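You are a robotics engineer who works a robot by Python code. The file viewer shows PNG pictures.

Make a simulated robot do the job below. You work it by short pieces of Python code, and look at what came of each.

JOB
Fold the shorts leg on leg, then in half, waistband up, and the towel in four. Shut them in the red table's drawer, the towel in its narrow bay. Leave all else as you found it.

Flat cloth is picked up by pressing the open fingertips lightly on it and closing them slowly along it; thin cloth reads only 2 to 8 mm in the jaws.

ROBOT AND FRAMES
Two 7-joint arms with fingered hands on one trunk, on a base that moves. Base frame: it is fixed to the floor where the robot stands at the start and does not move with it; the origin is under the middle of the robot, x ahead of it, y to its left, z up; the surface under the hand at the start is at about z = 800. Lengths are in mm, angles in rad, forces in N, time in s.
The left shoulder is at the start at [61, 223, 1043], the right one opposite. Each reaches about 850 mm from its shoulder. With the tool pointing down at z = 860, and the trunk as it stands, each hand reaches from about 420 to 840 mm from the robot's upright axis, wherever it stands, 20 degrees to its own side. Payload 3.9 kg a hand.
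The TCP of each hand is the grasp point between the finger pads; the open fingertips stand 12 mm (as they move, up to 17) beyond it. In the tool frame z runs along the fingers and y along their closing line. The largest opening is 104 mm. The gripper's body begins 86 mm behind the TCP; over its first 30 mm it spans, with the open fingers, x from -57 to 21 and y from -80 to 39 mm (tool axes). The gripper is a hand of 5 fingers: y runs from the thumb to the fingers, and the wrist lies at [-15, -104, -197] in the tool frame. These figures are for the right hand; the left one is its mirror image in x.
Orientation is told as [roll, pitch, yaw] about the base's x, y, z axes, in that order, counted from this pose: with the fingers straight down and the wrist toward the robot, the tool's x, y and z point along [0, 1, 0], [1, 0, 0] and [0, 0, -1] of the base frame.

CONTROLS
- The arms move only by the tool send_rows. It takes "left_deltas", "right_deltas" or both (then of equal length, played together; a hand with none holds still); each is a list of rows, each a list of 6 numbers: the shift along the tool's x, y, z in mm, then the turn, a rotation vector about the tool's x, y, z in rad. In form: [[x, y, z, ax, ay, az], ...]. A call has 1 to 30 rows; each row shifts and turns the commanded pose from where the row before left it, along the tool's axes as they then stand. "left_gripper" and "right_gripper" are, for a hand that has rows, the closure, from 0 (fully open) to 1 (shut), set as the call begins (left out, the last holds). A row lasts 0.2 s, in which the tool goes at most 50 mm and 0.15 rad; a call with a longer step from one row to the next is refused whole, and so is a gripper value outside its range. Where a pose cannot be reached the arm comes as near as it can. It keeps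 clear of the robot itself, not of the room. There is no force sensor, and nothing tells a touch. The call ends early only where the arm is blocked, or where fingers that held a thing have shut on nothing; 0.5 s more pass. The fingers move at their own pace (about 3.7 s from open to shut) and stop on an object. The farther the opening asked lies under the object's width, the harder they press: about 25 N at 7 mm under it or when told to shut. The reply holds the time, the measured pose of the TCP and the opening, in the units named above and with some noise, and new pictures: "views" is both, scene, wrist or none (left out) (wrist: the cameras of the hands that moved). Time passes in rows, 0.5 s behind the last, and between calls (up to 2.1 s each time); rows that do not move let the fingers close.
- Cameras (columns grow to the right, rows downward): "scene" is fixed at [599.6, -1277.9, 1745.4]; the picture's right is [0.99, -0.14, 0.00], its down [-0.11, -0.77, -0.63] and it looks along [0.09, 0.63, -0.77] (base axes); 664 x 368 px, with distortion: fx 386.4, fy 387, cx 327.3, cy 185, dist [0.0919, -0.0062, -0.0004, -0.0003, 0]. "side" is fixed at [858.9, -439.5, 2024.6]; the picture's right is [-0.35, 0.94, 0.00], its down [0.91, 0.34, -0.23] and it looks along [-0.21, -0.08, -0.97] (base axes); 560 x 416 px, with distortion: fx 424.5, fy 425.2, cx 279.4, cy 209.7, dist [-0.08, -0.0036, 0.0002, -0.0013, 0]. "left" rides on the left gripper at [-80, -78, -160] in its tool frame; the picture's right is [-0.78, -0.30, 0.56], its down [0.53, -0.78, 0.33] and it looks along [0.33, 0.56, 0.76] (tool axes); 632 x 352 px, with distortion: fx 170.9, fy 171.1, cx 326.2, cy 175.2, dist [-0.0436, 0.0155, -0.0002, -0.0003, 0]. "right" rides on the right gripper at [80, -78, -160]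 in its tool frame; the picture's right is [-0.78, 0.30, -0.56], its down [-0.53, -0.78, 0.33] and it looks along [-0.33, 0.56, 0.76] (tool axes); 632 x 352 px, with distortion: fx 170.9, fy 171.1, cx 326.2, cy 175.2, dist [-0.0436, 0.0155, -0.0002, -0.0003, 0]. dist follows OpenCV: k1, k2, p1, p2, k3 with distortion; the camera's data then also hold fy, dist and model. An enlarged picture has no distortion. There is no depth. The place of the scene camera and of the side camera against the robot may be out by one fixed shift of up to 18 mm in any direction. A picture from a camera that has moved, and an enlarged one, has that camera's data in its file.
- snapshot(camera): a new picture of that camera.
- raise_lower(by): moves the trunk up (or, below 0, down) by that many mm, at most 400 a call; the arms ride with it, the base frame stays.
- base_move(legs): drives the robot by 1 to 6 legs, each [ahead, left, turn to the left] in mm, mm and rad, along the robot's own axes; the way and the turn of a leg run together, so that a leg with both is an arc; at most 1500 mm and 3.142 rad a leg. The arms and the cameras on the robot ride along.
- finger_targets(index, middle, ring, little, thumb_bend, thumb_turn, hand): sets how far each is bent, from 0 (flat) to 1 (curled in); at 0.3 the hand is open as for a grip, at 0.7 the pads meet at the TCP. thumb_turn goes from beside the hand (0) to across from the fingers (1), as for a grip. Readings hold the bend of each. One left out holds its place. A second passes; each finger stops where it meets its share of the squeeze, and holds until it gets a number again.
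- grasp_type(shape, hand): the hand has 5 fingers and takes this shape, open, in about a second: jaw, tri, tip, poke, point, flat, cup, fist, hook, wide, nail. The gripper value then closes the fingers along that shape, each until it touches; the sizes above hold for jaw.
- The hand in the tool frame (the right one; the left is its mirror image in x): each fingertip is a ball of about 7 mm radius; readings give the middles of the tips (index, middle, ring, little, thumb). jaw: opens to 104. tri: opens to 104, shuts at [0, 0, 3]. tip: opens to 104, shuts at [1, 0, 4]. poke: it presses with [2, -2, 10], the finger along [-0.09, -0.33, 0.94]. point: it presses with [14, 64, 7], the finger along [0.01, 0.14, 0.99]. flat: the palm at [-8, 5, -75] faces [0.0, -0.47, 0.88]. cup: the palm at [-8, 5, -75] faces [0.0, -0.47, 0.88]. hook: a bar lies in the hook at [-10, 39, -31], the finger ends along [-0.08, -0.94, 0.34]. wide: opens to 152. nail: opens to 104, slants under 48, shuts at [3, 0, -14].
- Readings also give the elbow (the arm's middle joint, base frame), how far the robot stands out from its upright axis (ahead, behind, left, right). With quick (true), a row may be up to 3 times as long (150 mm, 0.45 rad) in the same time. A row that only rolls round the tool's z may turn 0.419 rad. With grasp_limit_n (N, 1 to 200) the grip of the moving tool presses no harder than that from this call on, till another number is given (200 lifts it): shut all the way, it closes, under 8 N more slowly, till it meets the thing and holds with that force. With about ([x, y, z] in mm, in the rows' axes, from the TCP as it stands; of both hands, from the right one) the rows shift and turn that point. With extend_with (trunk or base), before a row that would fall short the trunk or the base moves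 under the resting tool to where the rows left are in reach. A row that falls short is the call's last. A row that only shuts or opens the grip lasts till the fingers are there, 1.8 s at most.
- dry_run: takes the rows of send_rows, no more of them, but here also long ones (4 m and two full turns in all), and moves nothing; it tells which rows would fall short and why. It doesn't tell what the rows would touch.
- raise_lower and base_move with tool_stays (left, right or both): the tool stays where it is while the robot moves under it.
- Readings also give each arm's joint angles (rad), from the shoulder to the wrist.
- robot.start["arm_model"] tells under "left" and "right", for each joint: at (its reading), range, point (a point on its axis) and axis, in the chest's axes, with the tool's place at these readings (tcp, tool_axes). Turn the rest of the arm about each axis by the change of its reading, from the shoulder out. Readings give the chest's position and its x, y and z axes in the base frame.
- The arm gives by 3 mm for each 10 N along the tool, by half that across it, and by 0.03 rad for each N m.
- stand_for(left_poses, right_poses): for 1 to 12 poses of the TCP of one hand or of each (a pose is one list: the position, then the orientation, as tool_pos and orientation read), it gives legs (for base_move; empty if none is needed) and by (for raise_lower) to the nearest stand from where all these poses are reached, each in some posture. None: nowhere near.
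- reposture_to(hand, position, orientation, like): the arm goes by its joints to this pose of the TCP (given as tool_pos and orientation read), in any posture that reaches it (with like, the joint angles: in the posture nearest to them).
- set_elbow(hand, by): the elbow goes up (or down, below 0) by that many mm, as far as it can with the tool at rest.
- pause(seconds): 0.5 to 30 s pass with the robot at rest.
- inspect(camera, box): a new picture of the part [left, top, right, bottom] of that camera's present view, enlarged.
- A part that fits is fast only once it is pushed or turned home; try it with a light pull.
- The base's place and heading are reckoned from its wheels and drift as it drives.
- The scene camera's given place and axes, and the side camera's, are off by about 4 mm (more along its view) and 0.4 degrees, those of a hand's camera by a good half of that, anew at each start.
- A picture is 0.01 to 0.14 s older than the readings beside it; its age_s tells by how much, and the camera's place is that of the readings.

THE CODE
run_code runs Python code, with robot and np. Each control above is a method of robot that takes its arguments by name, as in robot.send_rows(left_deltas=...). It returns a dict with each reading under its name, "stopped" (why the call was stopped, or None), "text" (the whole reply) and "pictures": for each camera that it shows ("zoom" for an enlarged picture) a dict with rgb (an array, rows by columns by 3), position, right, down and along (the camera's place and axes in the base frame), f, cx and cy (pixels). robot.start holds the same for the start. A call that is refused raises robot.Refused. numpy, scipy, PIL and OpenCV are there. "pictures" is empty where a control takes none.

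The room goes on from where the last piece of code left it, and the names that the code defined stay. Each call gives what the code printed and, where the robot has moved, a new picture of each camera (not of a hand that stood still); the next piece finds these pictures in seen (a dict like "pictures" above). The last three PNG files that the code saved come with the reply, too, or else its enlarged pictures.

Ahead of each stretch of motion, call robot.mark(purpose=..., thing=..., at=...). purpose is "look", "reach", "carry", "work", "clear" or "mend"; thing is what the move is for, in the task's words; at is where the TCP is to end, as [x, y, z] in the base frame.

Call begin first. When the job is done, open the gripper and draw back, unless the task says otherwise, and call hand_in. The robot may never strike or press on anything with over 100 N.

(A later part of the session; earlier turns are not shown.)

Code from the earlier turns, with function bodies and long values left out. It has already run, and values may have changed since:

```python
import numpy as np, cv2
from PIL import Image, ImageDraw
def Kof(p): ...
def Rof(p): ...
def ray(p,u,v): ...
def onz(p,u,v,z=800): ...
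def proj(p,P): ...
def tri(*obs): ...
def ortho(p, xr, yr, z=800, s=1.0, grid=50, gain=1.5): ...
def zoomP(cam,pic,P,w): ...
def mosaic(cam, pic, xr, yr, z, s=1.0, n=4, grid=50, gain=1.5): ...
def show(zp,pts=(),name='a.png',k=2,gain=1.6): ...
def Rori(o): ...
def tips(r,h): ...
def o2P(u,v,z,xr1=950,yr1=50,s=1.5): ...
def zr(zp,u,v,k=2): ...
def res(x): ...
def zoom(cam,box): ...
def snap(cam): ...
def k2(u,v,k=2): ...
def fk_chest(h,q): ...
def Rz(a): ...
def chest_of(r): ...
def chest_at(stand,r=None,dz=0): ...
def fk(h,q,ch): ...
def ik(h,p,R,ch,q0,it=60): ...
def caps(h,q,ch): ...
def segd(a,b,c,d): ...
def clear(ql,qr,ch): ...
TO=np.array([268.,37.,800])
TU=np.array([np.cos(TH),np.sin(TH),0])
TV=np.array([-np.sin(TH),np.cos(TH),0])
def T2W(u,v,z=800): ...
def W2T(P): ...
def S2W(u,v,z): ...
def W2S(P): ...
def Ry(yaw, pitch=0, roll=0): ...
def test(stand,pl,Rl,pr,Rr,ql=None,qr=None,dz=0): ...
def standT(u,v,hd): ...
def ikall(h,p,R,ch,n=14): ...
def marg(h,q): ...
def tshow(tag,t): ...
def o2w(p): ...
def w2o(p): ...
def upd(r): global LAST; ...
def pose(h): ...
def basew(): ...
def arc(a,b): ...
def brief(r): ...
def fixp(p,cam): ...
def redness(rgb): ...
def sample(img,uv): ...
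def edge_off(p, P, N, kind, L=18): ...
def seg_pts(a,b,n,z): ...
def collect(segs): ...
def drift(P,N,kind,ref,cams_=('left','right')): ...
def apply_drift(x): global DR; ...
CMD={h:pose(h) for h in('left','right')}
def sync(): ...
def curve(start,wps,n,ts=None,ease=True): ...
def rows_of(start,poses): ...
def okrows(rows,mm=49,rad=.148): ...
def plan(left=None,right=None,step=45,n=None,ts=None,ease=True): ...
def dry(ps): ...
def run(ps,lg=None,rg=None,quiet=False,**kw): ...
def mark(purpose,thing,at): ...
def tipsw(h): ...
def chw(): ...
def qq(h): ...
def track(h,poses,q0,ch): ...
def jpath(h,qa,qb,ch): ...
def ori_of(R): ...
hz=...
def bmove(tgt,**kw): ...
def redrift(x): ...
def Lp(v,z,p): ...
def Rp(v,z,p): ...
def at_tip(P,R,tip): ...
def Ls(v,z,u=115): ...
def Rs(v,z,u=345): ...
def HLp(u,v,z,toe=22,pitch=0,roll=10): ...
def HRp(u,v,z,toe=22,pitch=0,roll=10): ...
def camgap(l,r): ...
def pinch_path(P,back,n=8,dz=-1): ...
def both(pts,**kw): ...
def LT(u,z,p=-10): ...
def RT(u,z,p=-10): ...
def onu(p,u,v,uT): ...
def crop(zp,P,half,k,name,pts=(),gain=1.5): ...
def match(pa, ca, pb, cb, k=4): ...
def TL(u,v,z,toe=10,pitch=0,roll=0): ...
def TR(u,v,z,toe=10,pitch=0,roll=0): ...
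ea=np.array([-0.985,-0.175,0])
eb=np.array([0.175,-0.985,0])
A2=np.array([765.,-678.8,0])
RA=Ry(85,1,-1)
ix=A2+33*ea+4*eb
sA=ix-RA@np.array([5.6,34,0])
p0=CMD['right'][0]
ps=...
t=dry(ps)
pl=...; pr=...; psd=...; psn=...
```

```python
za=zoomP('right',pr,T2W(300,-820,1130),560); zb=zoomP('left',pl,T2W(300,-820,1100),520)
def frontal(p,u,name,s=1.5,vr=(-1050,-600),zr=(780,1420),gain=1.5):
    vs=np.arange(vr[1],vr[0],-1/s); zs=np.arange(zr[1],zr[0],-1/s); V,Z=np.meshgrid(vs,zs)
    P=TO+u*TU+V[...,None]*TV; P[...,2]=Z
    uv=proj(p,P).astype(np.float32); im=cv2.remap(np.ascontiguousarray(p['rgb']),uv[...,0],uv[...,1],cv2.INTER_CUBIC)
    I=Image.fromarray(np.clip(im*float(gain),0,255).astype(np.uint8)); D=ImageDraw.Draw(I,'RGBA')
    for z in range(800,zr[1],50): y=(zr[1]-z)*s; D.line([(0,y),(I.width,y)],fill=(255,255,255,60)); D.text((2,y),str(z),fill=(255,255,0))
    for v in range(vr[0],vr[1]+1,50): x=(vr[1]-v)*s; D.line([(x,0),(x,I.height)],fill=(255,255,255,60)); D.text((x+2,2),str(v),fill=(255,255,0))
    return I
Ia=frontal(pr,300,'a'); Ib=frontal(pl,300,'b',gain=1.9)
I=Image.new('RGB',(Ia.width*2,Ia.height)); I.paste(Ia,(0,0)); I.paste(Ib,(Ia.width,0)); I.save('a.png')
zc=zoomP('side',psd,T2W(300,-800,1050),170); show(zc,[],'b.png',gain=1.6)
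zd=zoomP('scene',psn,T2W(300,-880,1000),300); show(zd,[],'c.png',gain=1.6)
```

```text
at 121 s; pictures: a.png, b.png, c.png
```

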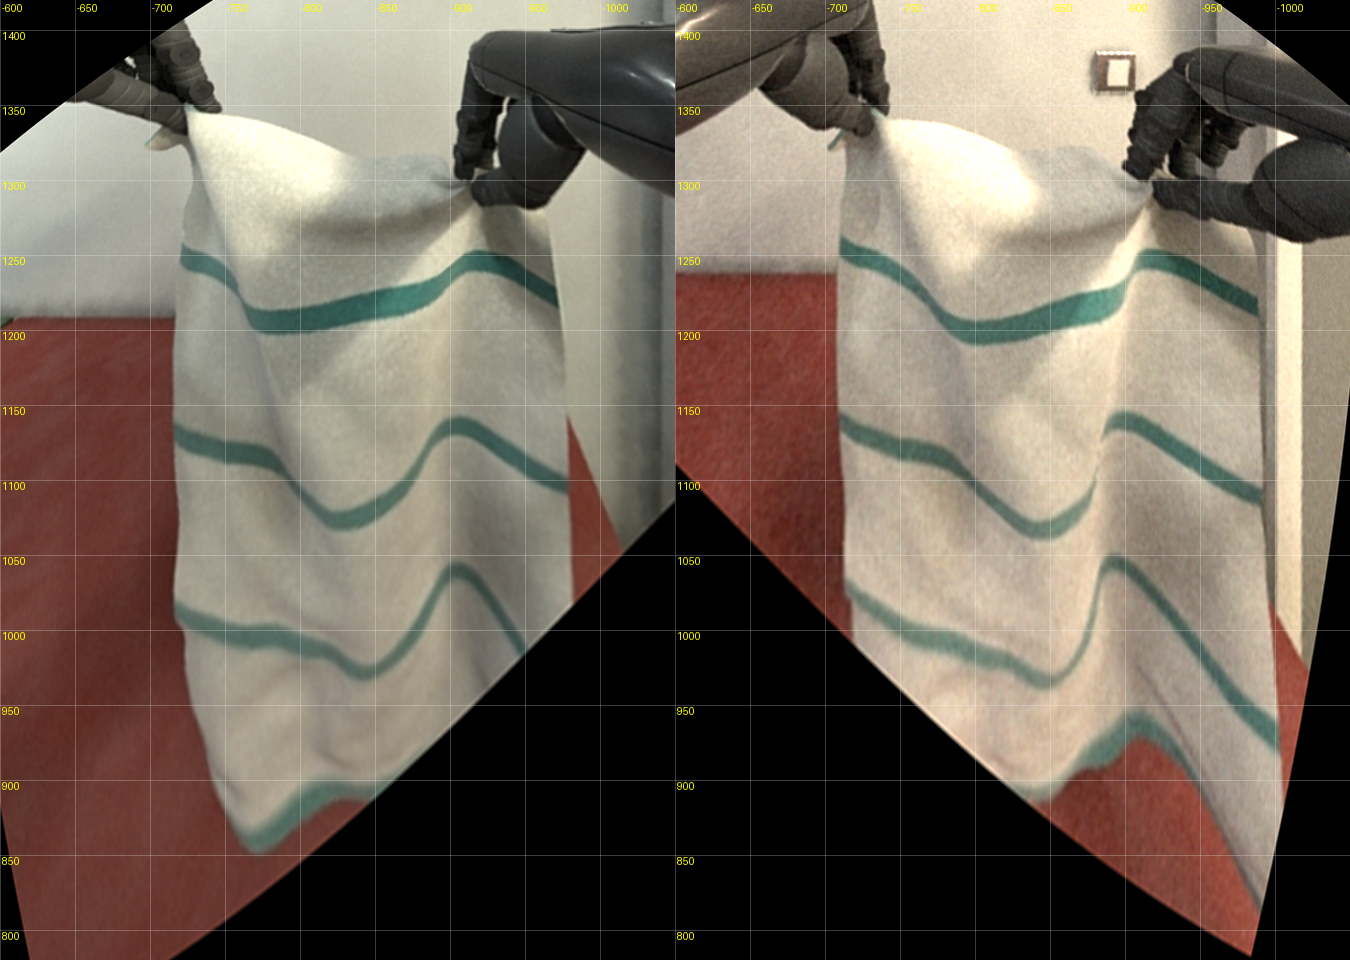

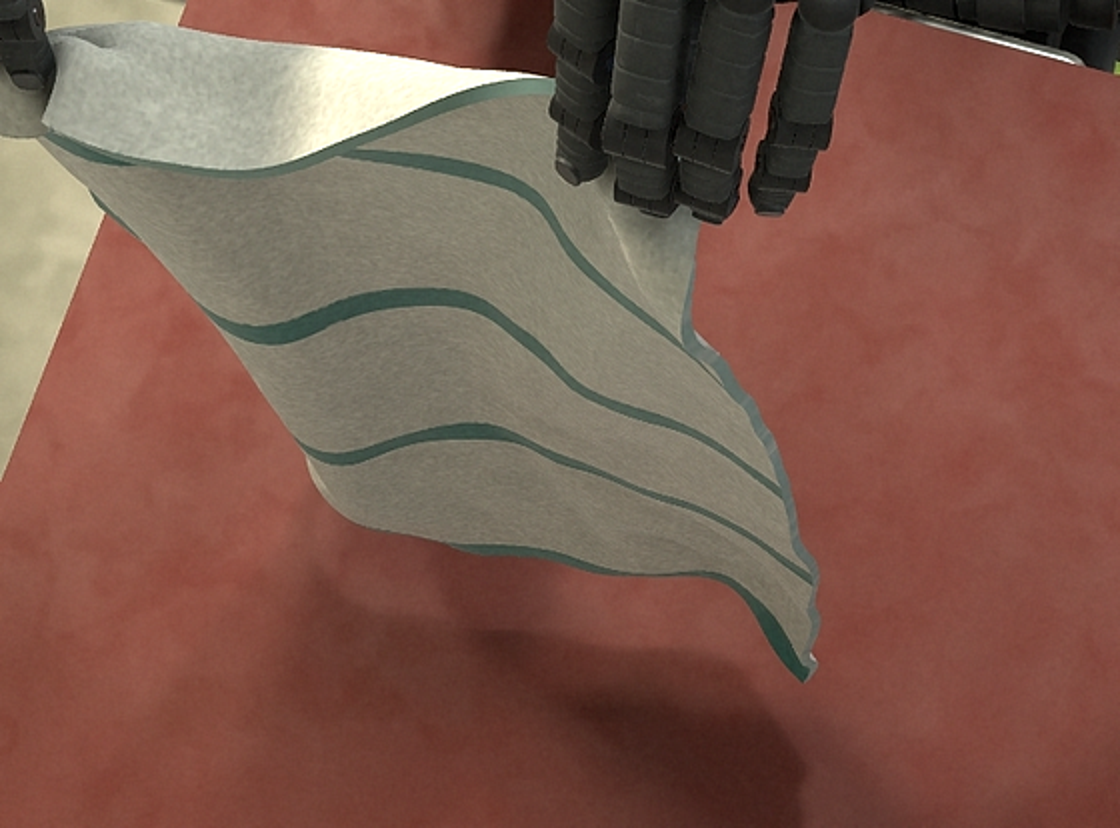

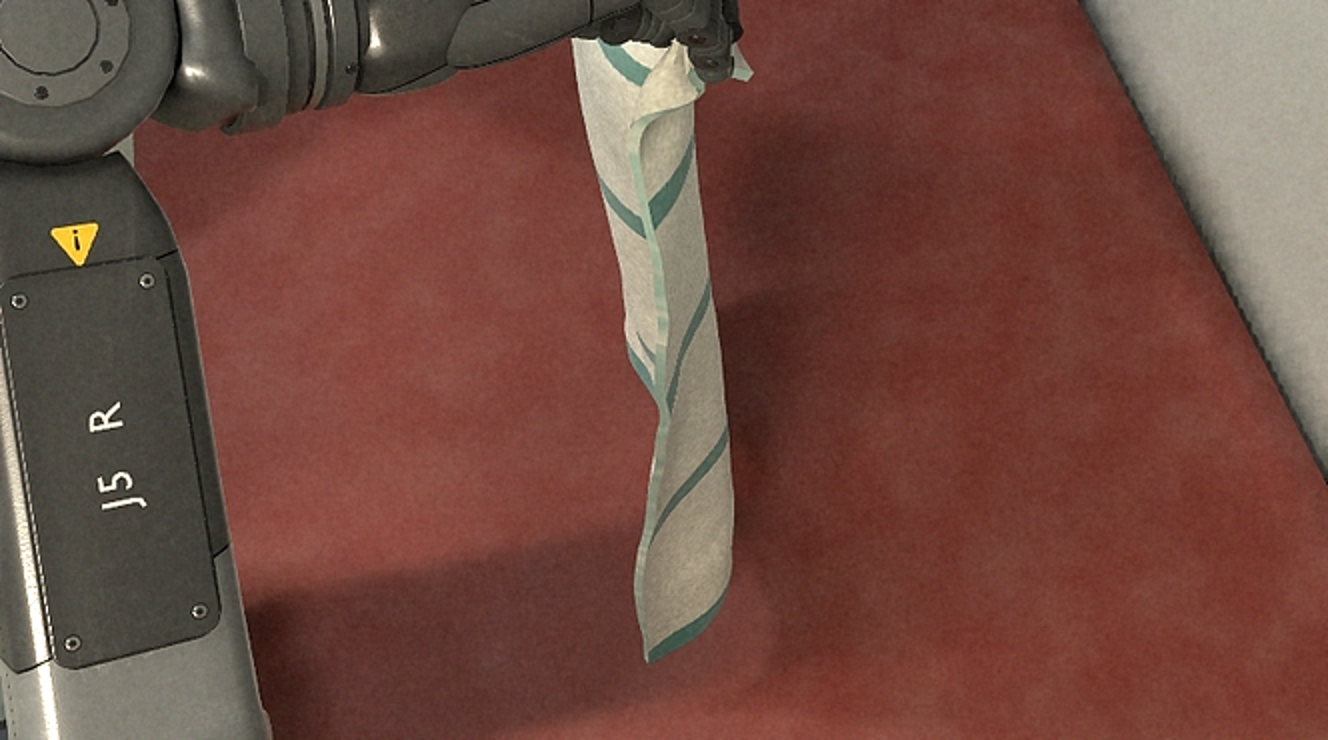

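```python
def fpix(p,x,y,u=300,s=1.5): return tuple(proj(p,T2W(u,-600-x/s,1420-y/s)))
for n,a,b in [('L1',(181,255),(165,245)),('L2',(174,434),(163,422)),('L3',(175,611),(171,586)),('R1',(557,297),(583,306)),('R2',(569,487),(587,498))]:
    X,e=tri((pr,*fpix(pr,*a)),(pl,*fpix(pl,*b))); print(n,W2T(X).round(1),e)
X,e=tri((zd,*k2(648,660)),(pl,*fpix(pl,588,915))); print('R4',W2T(X),e)
X,e=tri((zd,*k2(652,537)),(pl,*fpix(pl,603,737))); print('R3',W2T(X),e)
# stripe 2 across: side camera against the left camera
c2=[(205,316),(240,330),(270,335),(310,325),(360,303),(420,296),(470,303),(510,330),(550,360),(580,392),(630,412),(690,432),(740,462),(783,494)]
cl=np.array([(587,498),(540,472),(490,440),(455,421),(435,425),(422,470),(412,505),(385,526),(355,528),(320,505),(285,468),(255,452),(210,443),(163,422)],float)
dense=np.concatenate([np.linspace(cl[i],cl[i+1],15) for i in range(len(cl)-1)])
pts=[]
for a in c2:
    rs=sorted([tri((zc,*k2(*a)),(pl,*fpix(pl,*b))) for b in dense],key=lambda t:t[1][0]+abs(t[0][2]-1120)*.05); pts.append(W2T(rs[0][0])); print(pts[-1].round(),rs[0][1])
pts=np.array(pts); print(np.linalg.norm(np.diff(pts[:,:2],axis=0),axis=1).sum())
```

```text
L1 [ 319.8 -703.5 1236. ] [1.0, 1.0]
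L2 [ 314.8 -703.5 1111.7] [1.4, 1.4]
L3 [ 310.3 -710.   998.3] [3.2, 3.2]
R1 [ 277.4 -959.6 1243.2] [0.0, 0.0]
R2 [ 284.9 -971.  1118.9] [0.8, 0.8]
R4 [ 275.71 -969.39  874.16] [6.1, 6.1]
R3 [ 274.73 -966.92 1001.81] [0.4, 0.4]
[ 314. -916. 1115.] [0.1, 0.1]
[ 315. -904. 1113.] [0.1, 0.1]
[ 312. -896. 1107.] [0.3, 0.3]
[ 304. -885. 1102.] [0.3, 0.3]
[ 291. -870. 1103.] [0.1, 0.1]
[ 284. -850. 1105.] [0.1, 0.1]
[ 282. -832. 1106.] [0.1, 0.1]
[ 287. -815. 1106.] [0.3, 0.3]
[ 295. -796. 1110.] [0.3, 0.3]
[ 303. -783. 1107.] [0.1, 0.1]
[ 306. -764. 1110.] [0.1, 0.1]
[ 307. -741. 1111.] [0.3, 0.3]
[ 313. -721. 1110.] [0.3, 0.3]
[ 319. -703. 1108.] [0.3, 0.3]
229.3278513260608
at 121 s; pictures: none, as the robot has not moved
```

```python
VL,VR=-640,-856
def tw(pts,dz=48,**kw): return plan(left=[TL(u,VL,z,toe=14,pitch=p,roll=3) for u,z,p in pts],right=[TR(u,VR,z-dz,toe=14,pitch=p,roll=3) for u,z,p in pts],**kw)
ps=tw([(140,1345,40)],n=8)
C0=dict(CMD)
for h in ps: CMD[h]=ps[h][-1]
ps2=tw([(175,1285,40),(290,1190,38),(440,1095,40),(580,1050,46)],n=20)
for h in ps: CMD[h]=ps2[h][-1]
ps3=tw([(490,1052,40)],n=3)
for h in ps: CMD[h]=ps3[h][-1]
ps4=plan(left=[TL(255,VL,825,toe=25,pitch=35,roll=3)],right=[TR(303,VR,828,toe=25,pitch=35,roll=3)])
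CMD.update(C0)
t=dry({h:ps[h]+ps2[h] for h in ps})
t=dry({h:[ps[h][-1],ps2[h][9],ps2[h][-1],ps3[h][-1]]+ps4[h] for h in ps})
```

```text
28 rows: every row is in reach
left fingertips at the last pose, as now bent (base frame): [[915.0, -569.0, 1052.0], [917.0, -548.0, 1049.0], [914.0, -532.0, 1049.0], [911.0, -516.0, 1059.0], [909.0, -560.0, 1045.0]]
right fingertips at the last pose, as now bent (base frame): [[930.0, -767.0, 1002.0], [939.0, -782.0, 1003.0], [936.0, -800.0, 1000.0], [935.0, -818.0, 1010.0], [923.0, -779.0, 993.0]]
14 rows: every row is in reach
left fingertips at the last pose, as now bent (base frame): [[589.0, -596.0, 825.0], [595.0, -575.0, 822.0], [595.0, -559.0, 824.0], [597.0, -543.0, 835.0], [584.0, -585.0, 820.0]]
right fingertips at the last pose, as now bent (base frame): [[653.0, -789.0, 827.0], [664.0, -801.0, 827.0], [665.0, -820.0, 825.0], [669.0, -837.0, 837.0], [647.0, -803.0, 820.0]]
at 121 s; pictures: scene, side
```

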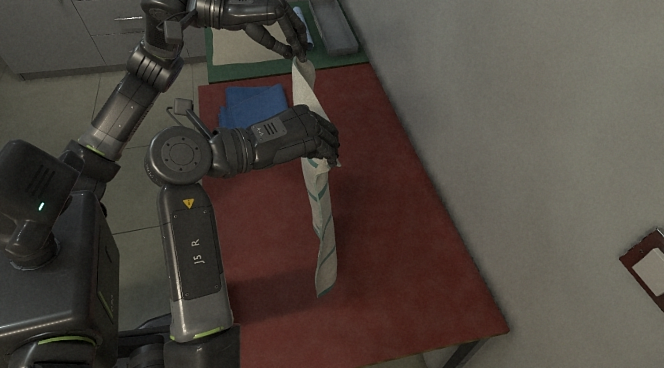

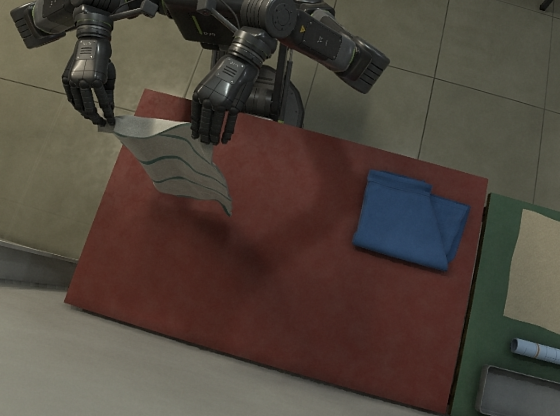

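```python
ps=tw([(120,1325,40)],n=10)
C0=dict(CMD)
for h in ps: CMD[h]=ps[h][-1]
ps2=tw([(135,1290,40),(200,1250,40),(310,1175,38),(450,1092,40),(585,1050,46)],n=22)
CMD.update(C0)
ps={h:ps[h]+ps2[h] for h in ps}
mark('work','towel',ps['right'][-1][0]); r=run(ps)
def tmos(cam,ur,vr,z=804,s=1.8,n=3,gain=1.4,grid=50):
    pic=snap(cam)
    us=np.arange(ur[1],ur[0],-1/s); vs=np.arange(vr[1],vr[0],-1/s); V,U=np.meshgrid(vs,us)
    P=TO+U[...,None]*TU+V[...,None]*TV; P[...,2]=z
    uv=proj(pic,P); H,W=pic['rgb'].shape[:2]
    out=cv2.remap(np.ascontiguousarray(pic['rgb']),uv[...,0].astype(np.float32),uv[...,1].astype(np.float32),cv2.INTER_CUBIC)
    ok=(uv[...,0]>=0)&(uv[...,0]<W)&(uv[...,1]>=0)&(uv[...,1]<H)
    u0,u1=uv[ok][:,0].min(),uv[ok][:,0].max(); v0,v1=uv[ok][:,1].min(),uv[ok][:,1].max()
    w,h=W/n,H/n; nu=max(1,int(np.ceil((u1-u0)/(w*.9)))); nv=max(1,int(np.ceil((v1-v0)/(h*.9)))); best=np.full(U.shape,-1.0)
    for i in range(nu):
        for j in range(nv):
            cu=u0+(i+.5)*(u1-u0)/nu; cv=v0+(j+.5)*(v1-v0)/nv
            l=min(max(0,cu-w/2),W-w); t=min(max(0,cv-h/2),H-h)
            zp=zoom(cam,[l,t,l+w,t+h]); q=proj(zp,P).astype(np.float32); hh,ww=zp['rgb'].shape[:2]
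            m=np.minimum(np.minimum(q[...,0],ww-1-q[...,0]),np.minimum(q[...,1],hh-1-q[...,1]))
            im=cv2.remap(np.ascontiguousarray(zp['rgb']),q[...,0],q[...,1],cv2.INTER_LINEAR); k=(m>best)&(m>1); out[k]=im[k]; best[k]=m[k]
    I=Image.fromarray(np.clip(out*float(gain),0,255).astype(np.uint8)); D=ImageDraw.Draw(I,'RGBA')
    for u in range(int(np.ceil(ur[0]/grid))*grid,ur[1]+1,grid): y=(ur[1]-u)*s; D.line([(0,y),(I.width,y)],fill=(255,255,255,60)); D.text((2,y+1),str(u),fill=(255,255,0))
    for v in range(int(np.ceil(vr[0]/grid))*grid,vr[1]+1,grid): x=(vr[1]-v)*s; D.line([(x,0),(x,I.height)],fill=(255,255,255,60)); D.text((x+2,2),str(v),fill=(255,255,0))
    return I
tmos('side',(100,650),(-1050,-500)).save('a.png'); tmos('scene',(100,650),(-1050,-500)).save('b.png')
```

```text
t 129.8 stopped: None base [91.9, -874.2, 0.174]
left [ 907.5 -550.6 1050.7] [ -3.3 -45.8  -9.2] w 0.0 q [ 1.71  0.34 -1.06  0.65  1.5  -0.41 -0.3 ] el [410.0, -499.0, 1045.0]
right [ 925.5 -765.2 1002.4] [  2.6 -45.9  19. ] w 0.0 q [ 1.76  0.24 -1.53  0.93  0.32 -0.52  1.29] el [523.0, -1085.0, 1052.0]
left off cmd [ 0.9 -1.1  0.7] [-0.15  0.25 -0.02]
right off cmd [ 0.2 -0.5  0.4] [-0.31  0.    0.11]
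at 131 s; pictures: scene, right, left, side, a.png, b.png
```

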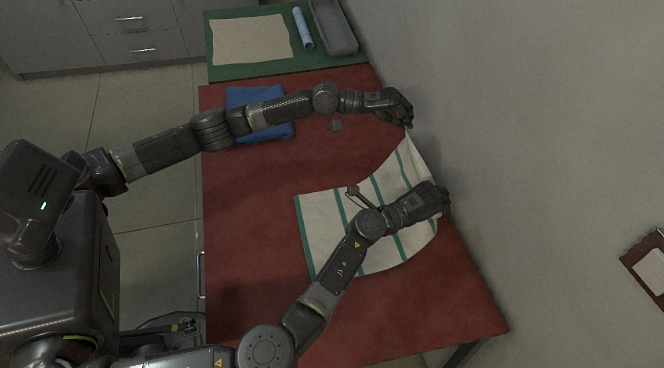

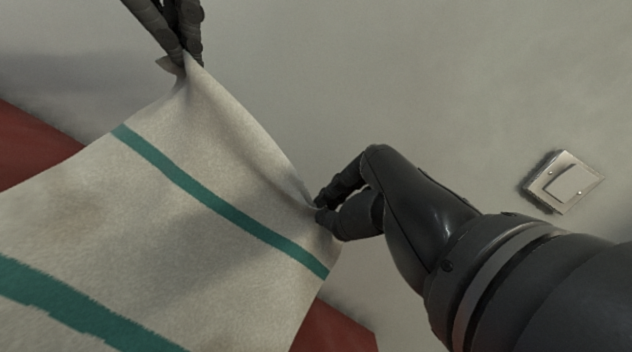

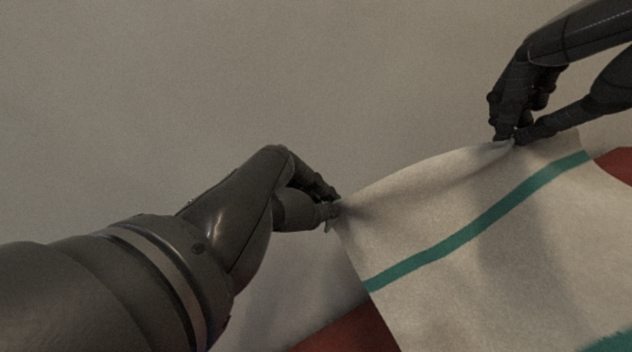

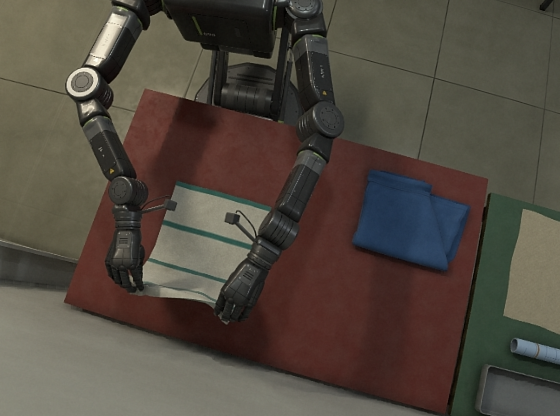

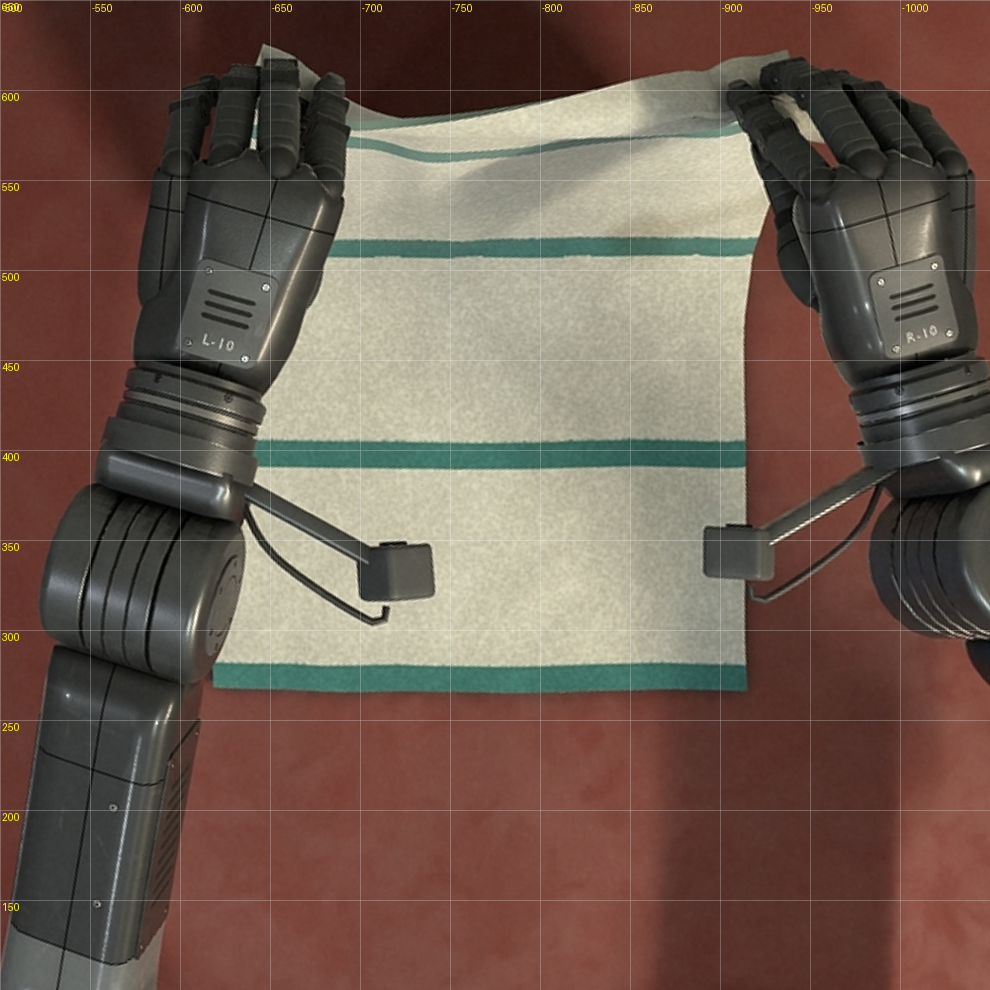

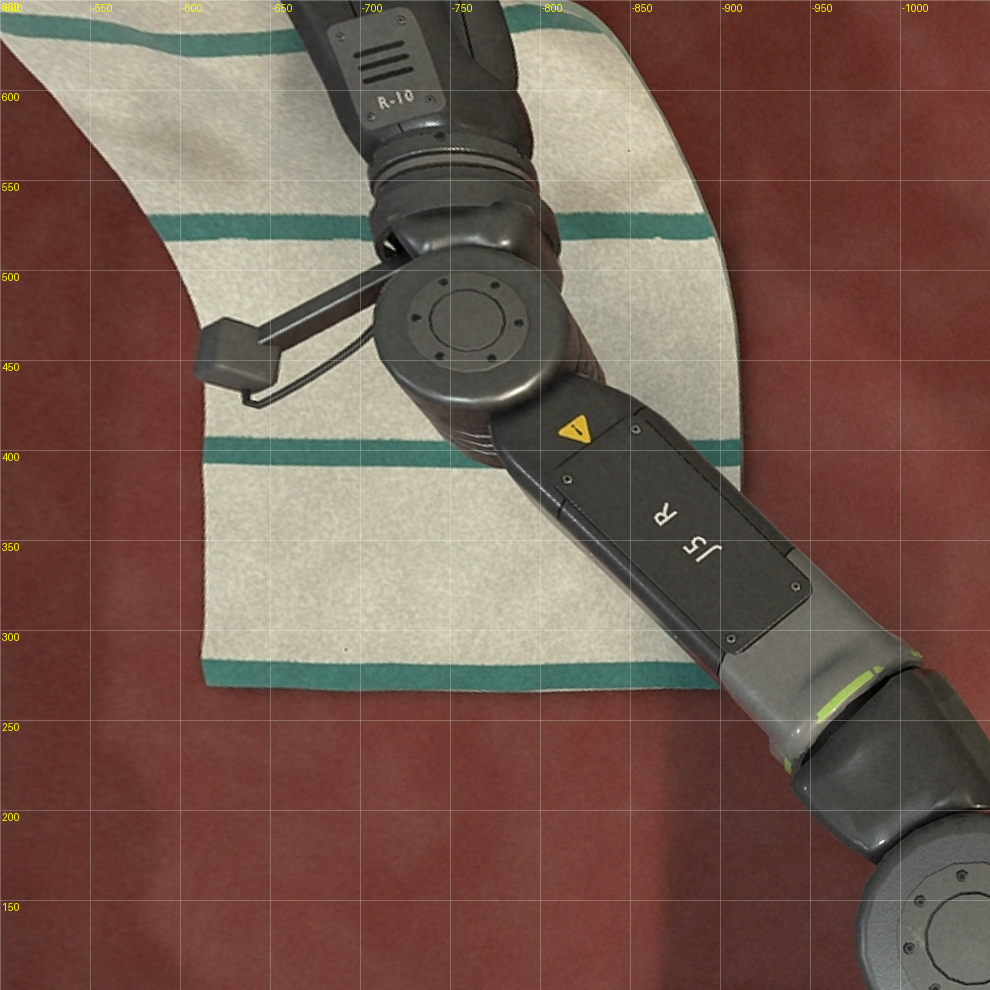

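```python
ps=tw([(520,1054,38),(455,997,33),(385,927,33)],n=12)
t=dry(ps)
if 'every row' in t:
    mark('work','towel',ps['right'][-1][0]); r=run(ps)
    tmos('side',(150,600),(-1050,-500),z=810).save('a.png'); show(zoomP('scene',snap('scene'),T2W(400,-780,850),220),[],'b.png',gain=1.4)
```

```text
12 rows: every row is in reach
left fingertips at the last pose, as now bent (base frame): [[721.0, -584.0, 927.0], [722.0, -563.0, 925.0], [720.0, -547.0, 927.0], [719.0, -531.0, 938.0], [713.0, -575.0, 922.0]]
right fingertips at the last pose, as now bent (base frame): [[736.0, -783.0, 878.0], [745.0, -798.0, 878.0], [742.0, -816.0, 877.0], [743.0, -833.0, 889.0], [728.0, -794.0, 872.0]]
t 134.2 stopped: None base [91.9, -874.2, 0.174]
left [ 707.1 -566.4  929.2] [ -3.2 -33.3  -9.1] w 0.0 q [ 1.48  0.94 -1.23  1.78  0.74 -0.64  0.79] el [270.0, -359.0, 995.0]
right [ 726.1 -782.3  879.5] [  3.  -33.2  18.5] w 0.0 q [ 1.67  0.52 -1.65  1.82  0.24 -1.12  1.56] el [509.0, -1175.0, 1019.0]
left off cmd [-0.2  0.6  2.2] [-0.22 -0.26  0.17]
right off cmd [ 0.  -0.1  0.5] [ 0.06 -0.22 -0.11]
at 134 s; pictures: scene, right, left, side, a.png, b.png
```

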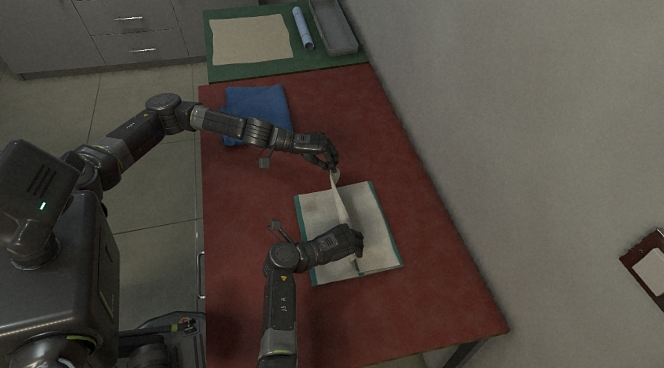

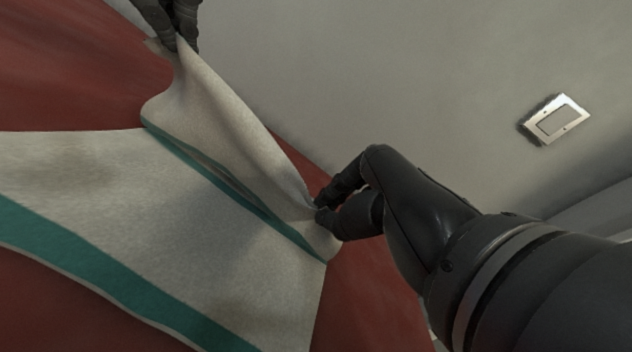

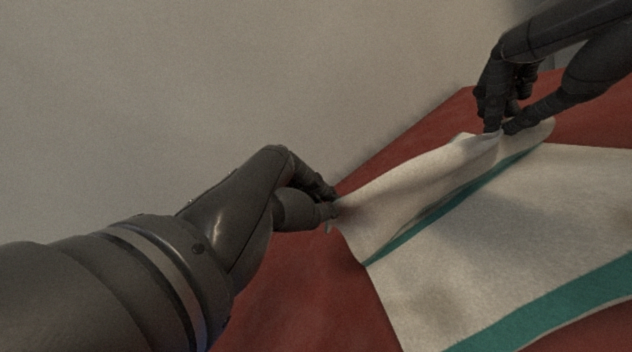

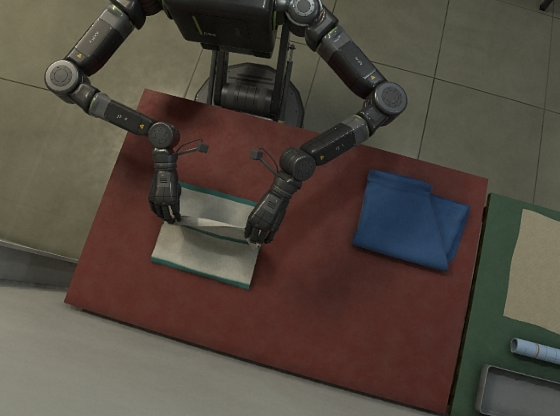

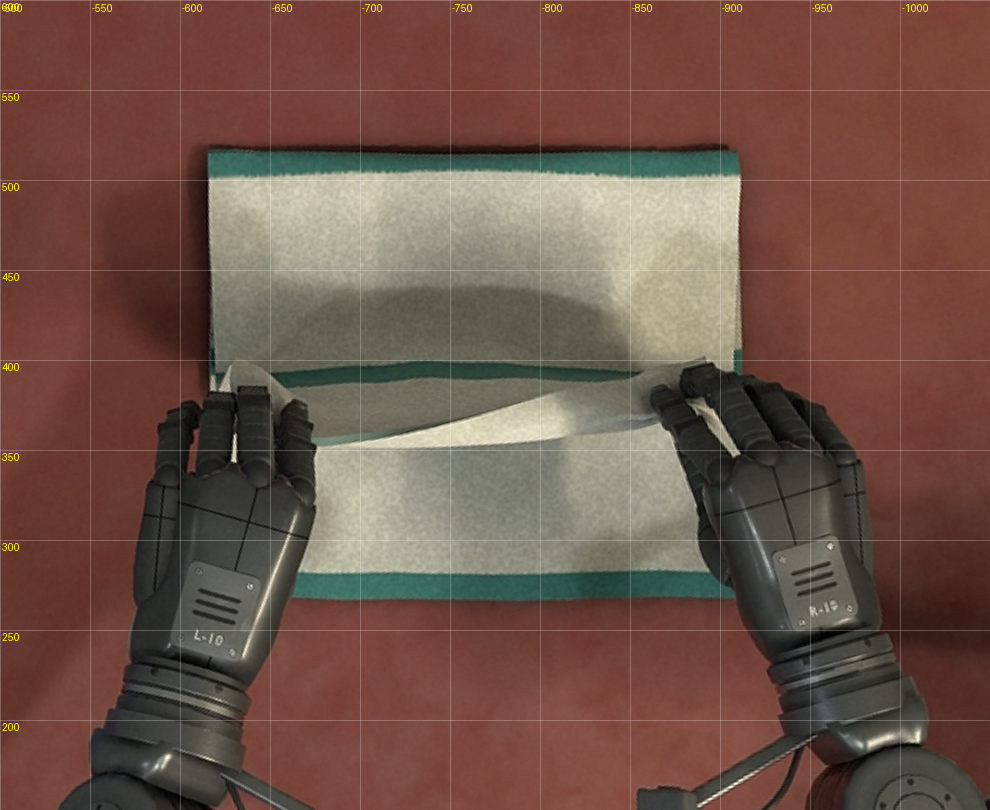

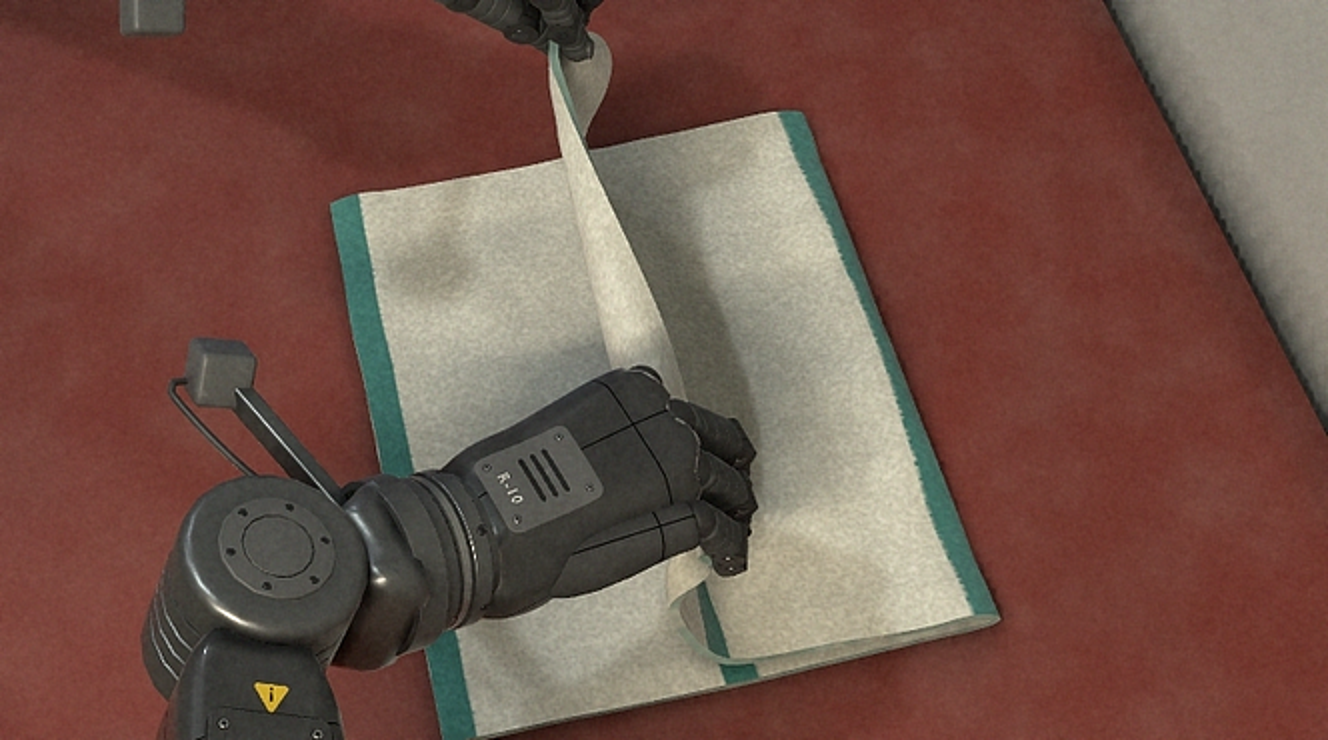

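```python
ps=plan(left=[TL(335,VL,877,toe=18,pitch=37,roll=3),TL(302,VL,848,toe=20,pitch=40,roll=3),TL(281,VL,825,toe=20,pitch=42,roll=3)],right=[TR(350,VR-1,845,toe=15,pitch=40,roll=3),TR(334,VR-2,832,toe=15,pitch=45,roll=3),TR(326,VR-2,826,toe=15,pitch=47,roll=3)],ts=[3,5.5,8],n=8)
t=dry(ps)
if 'every row' in t:
    mark('work','towel',ps['right'][-1][0]); r=run(ps)
    tmos('side',(150,600),(-1050,-500),z=810).save('a.png'); show(zoomP('scene',snap('scene'),T2W(350,-780,830),200),[],'b.png',gain=1.4)
```

```text
8 rows: every row is in reach
left fingertips at the last pose, as now bent (base frame): [[616.0, -593.0, 826.0], [620.0, -572.0, 823.0], [619.0, -556.0, 825.0], [618.0, -540.0, 835.0], [611.0, -583.0, 820.0]]
right fingertips at the last pose, as now bent (base frame): [[677.0, -790.0, 827.0], [687.0, -804.0, 827.0], [684.0, -822.0, 824.0], [683.0, -840.0, 834.0], [671.0, -801.0, 817.0]]
t 136.3 stopped: None base [91.9, -874.2, 0.174]
left [ 603.4 -575.3  826.7] [ -3.1 -41.9 -15.2] w 0.0 q [ 0.78  1.14 -0.9   2.06  0.02 -0.35  1.19] el [160.0, -342.0, 926.0]
right [ 666.8 -789.8  826.1] [  3.  -47.1  19.5] w 0.0 q [ 1.43  0.56 -1.75  1.99 -0.35 -1.28  1.78] el [491.0, -1189.0, 951.0]
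left off cmd [-0.3  0.7  1.7] [-0.04  0.13  0.15]
right off cmd [-0.7 -0.5  0.1] [ 0.02 -0.1  -0.14]
at 136 s; pictures: scene, right, left, side, a.png, b.png
```

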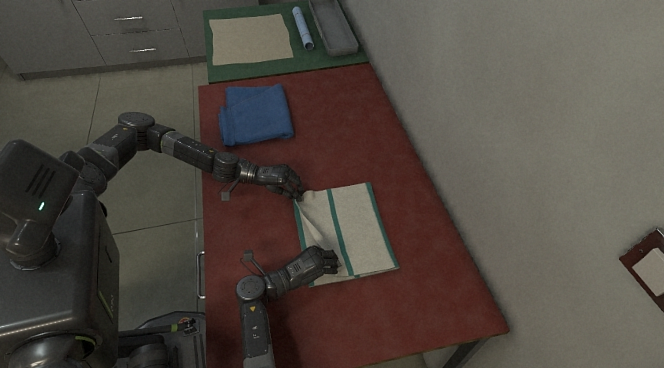

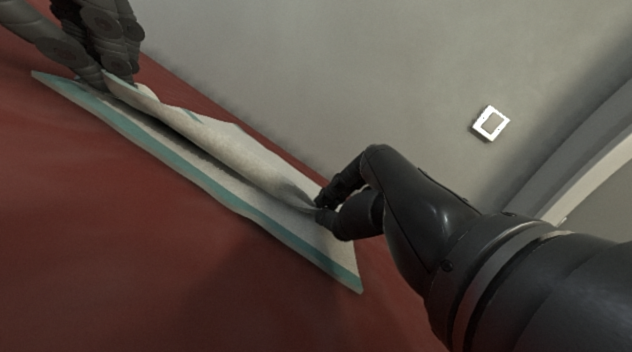

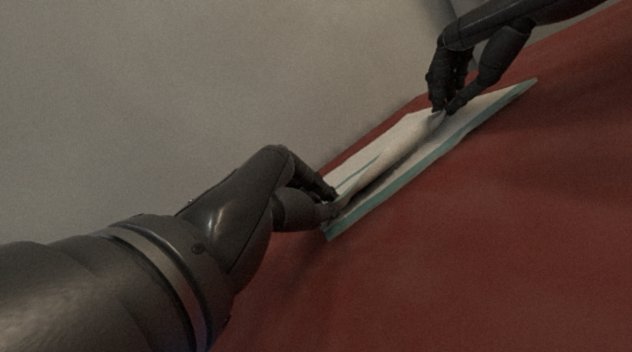

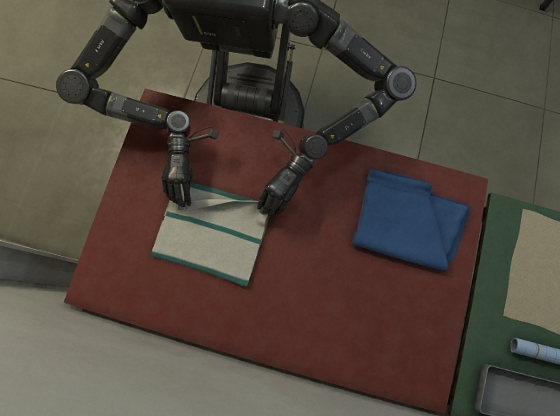

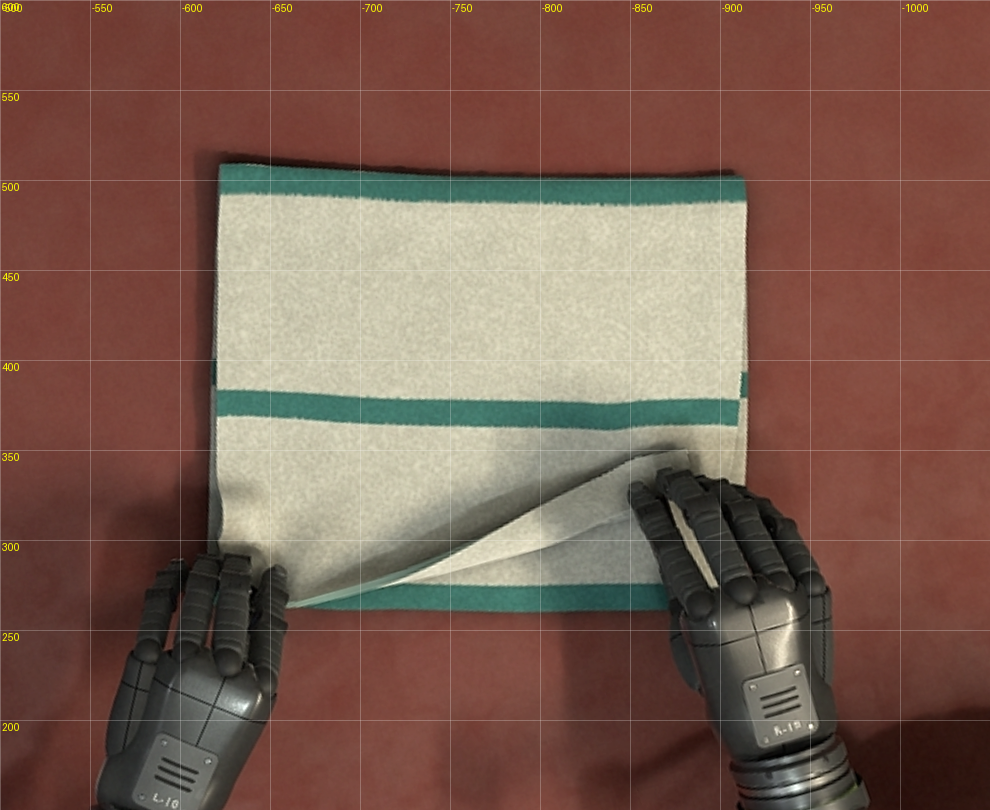

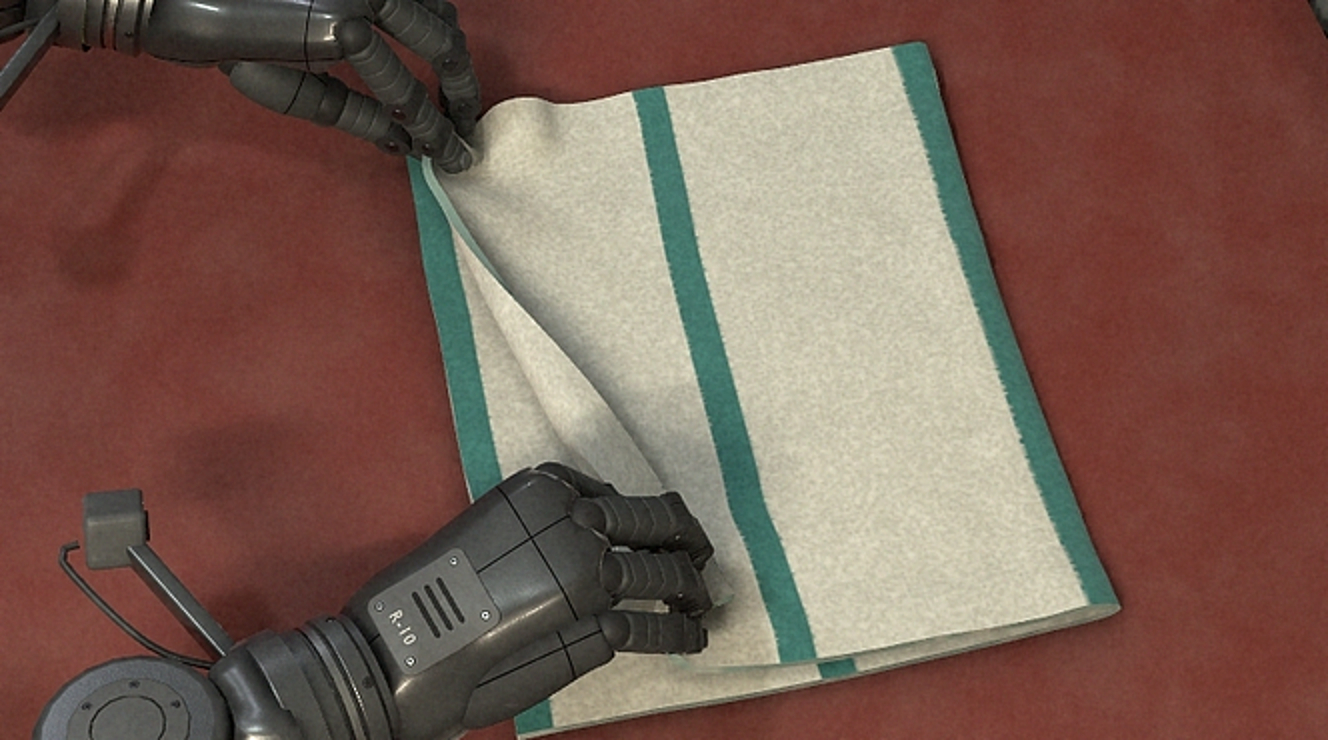

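```python
ps=plan(left=[TL(280,VL,831,toe=20,pitch=42,roll=3),TL(272,VL,848,toe=20,pitch=36,roll=3),TL(275,VL-10,915,toe=30,pitch=10,roll=0)],right=[TR(325,VR-2,833,toe=15,pitch=47,roll=3),TR(312,VR-2,850,toe=15,pitch=40,roll=3),TR(320,VR-10,915,toe=25,pitch=10,roll=0)],ts=[3,6,11],n=11,ease=False)
t=dry(ps)
if 'every row' in t:
    mark('clear','towel',ps['right'][-1][0]); r=run(ps,lg=.48,rg=.48)
    tmos('side',(150,600),(-1050,-500),z=810).save('a.png'); show(zoomP('scene',snap('scene'),T2W(350,-780,830),200),[],'b.png',gain=1.4)
    show(zoomP('left',snap('left'),T2W(290,-820,810),220),[],'c.png',gain=1.4)
```

```text
11 rows: every row is in reach
left fingertips at the last pose, as now bent (base frame): [[608.0, -603.0, 912.0], [615.0, -583.0, 912.0], [618.0, -568.0, 916.0], [625.0, -555.0, 928.0], [603.0, -592.0, 911.0]]
right fingertips at the last pose, as now bent (base frame): [[670.0, -798.0, 911.0], [681.0, -811.0, 910.0], [682.0, -829.0, 914.0], [690.0, -843.0, 927.0], [663.0, -811.0, 910.0]]
t 139.1 stopped: None base [91.9, -874.2, 0.174]
left [ 597.8 -586.3  916.4] [ -0.2 -10.  -25.4] w 54.2 q [ 1.68  1.04 -1.33  1.93  1.37 -0.96  0.32] el [247.0, -344.0, 1038.0]
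right [ 662.1 -797.6  915.3] [ -0.2 -10.   29.9] w 54.2 q [ 1.87  0.55 -1.57  1.84  0.98 -1.15  1.09] el [504.0, -1186.1, 1081.0]
left off cmd [-0.8  0.3  1.4] [-0.19  0.12 -0.03]
right off cmd [-0.2  0.2  0.3] [-0.18 -0.14  0.26]
at 139 s; pictures: scene, right, left, side, a.png, b.png, c.png
```

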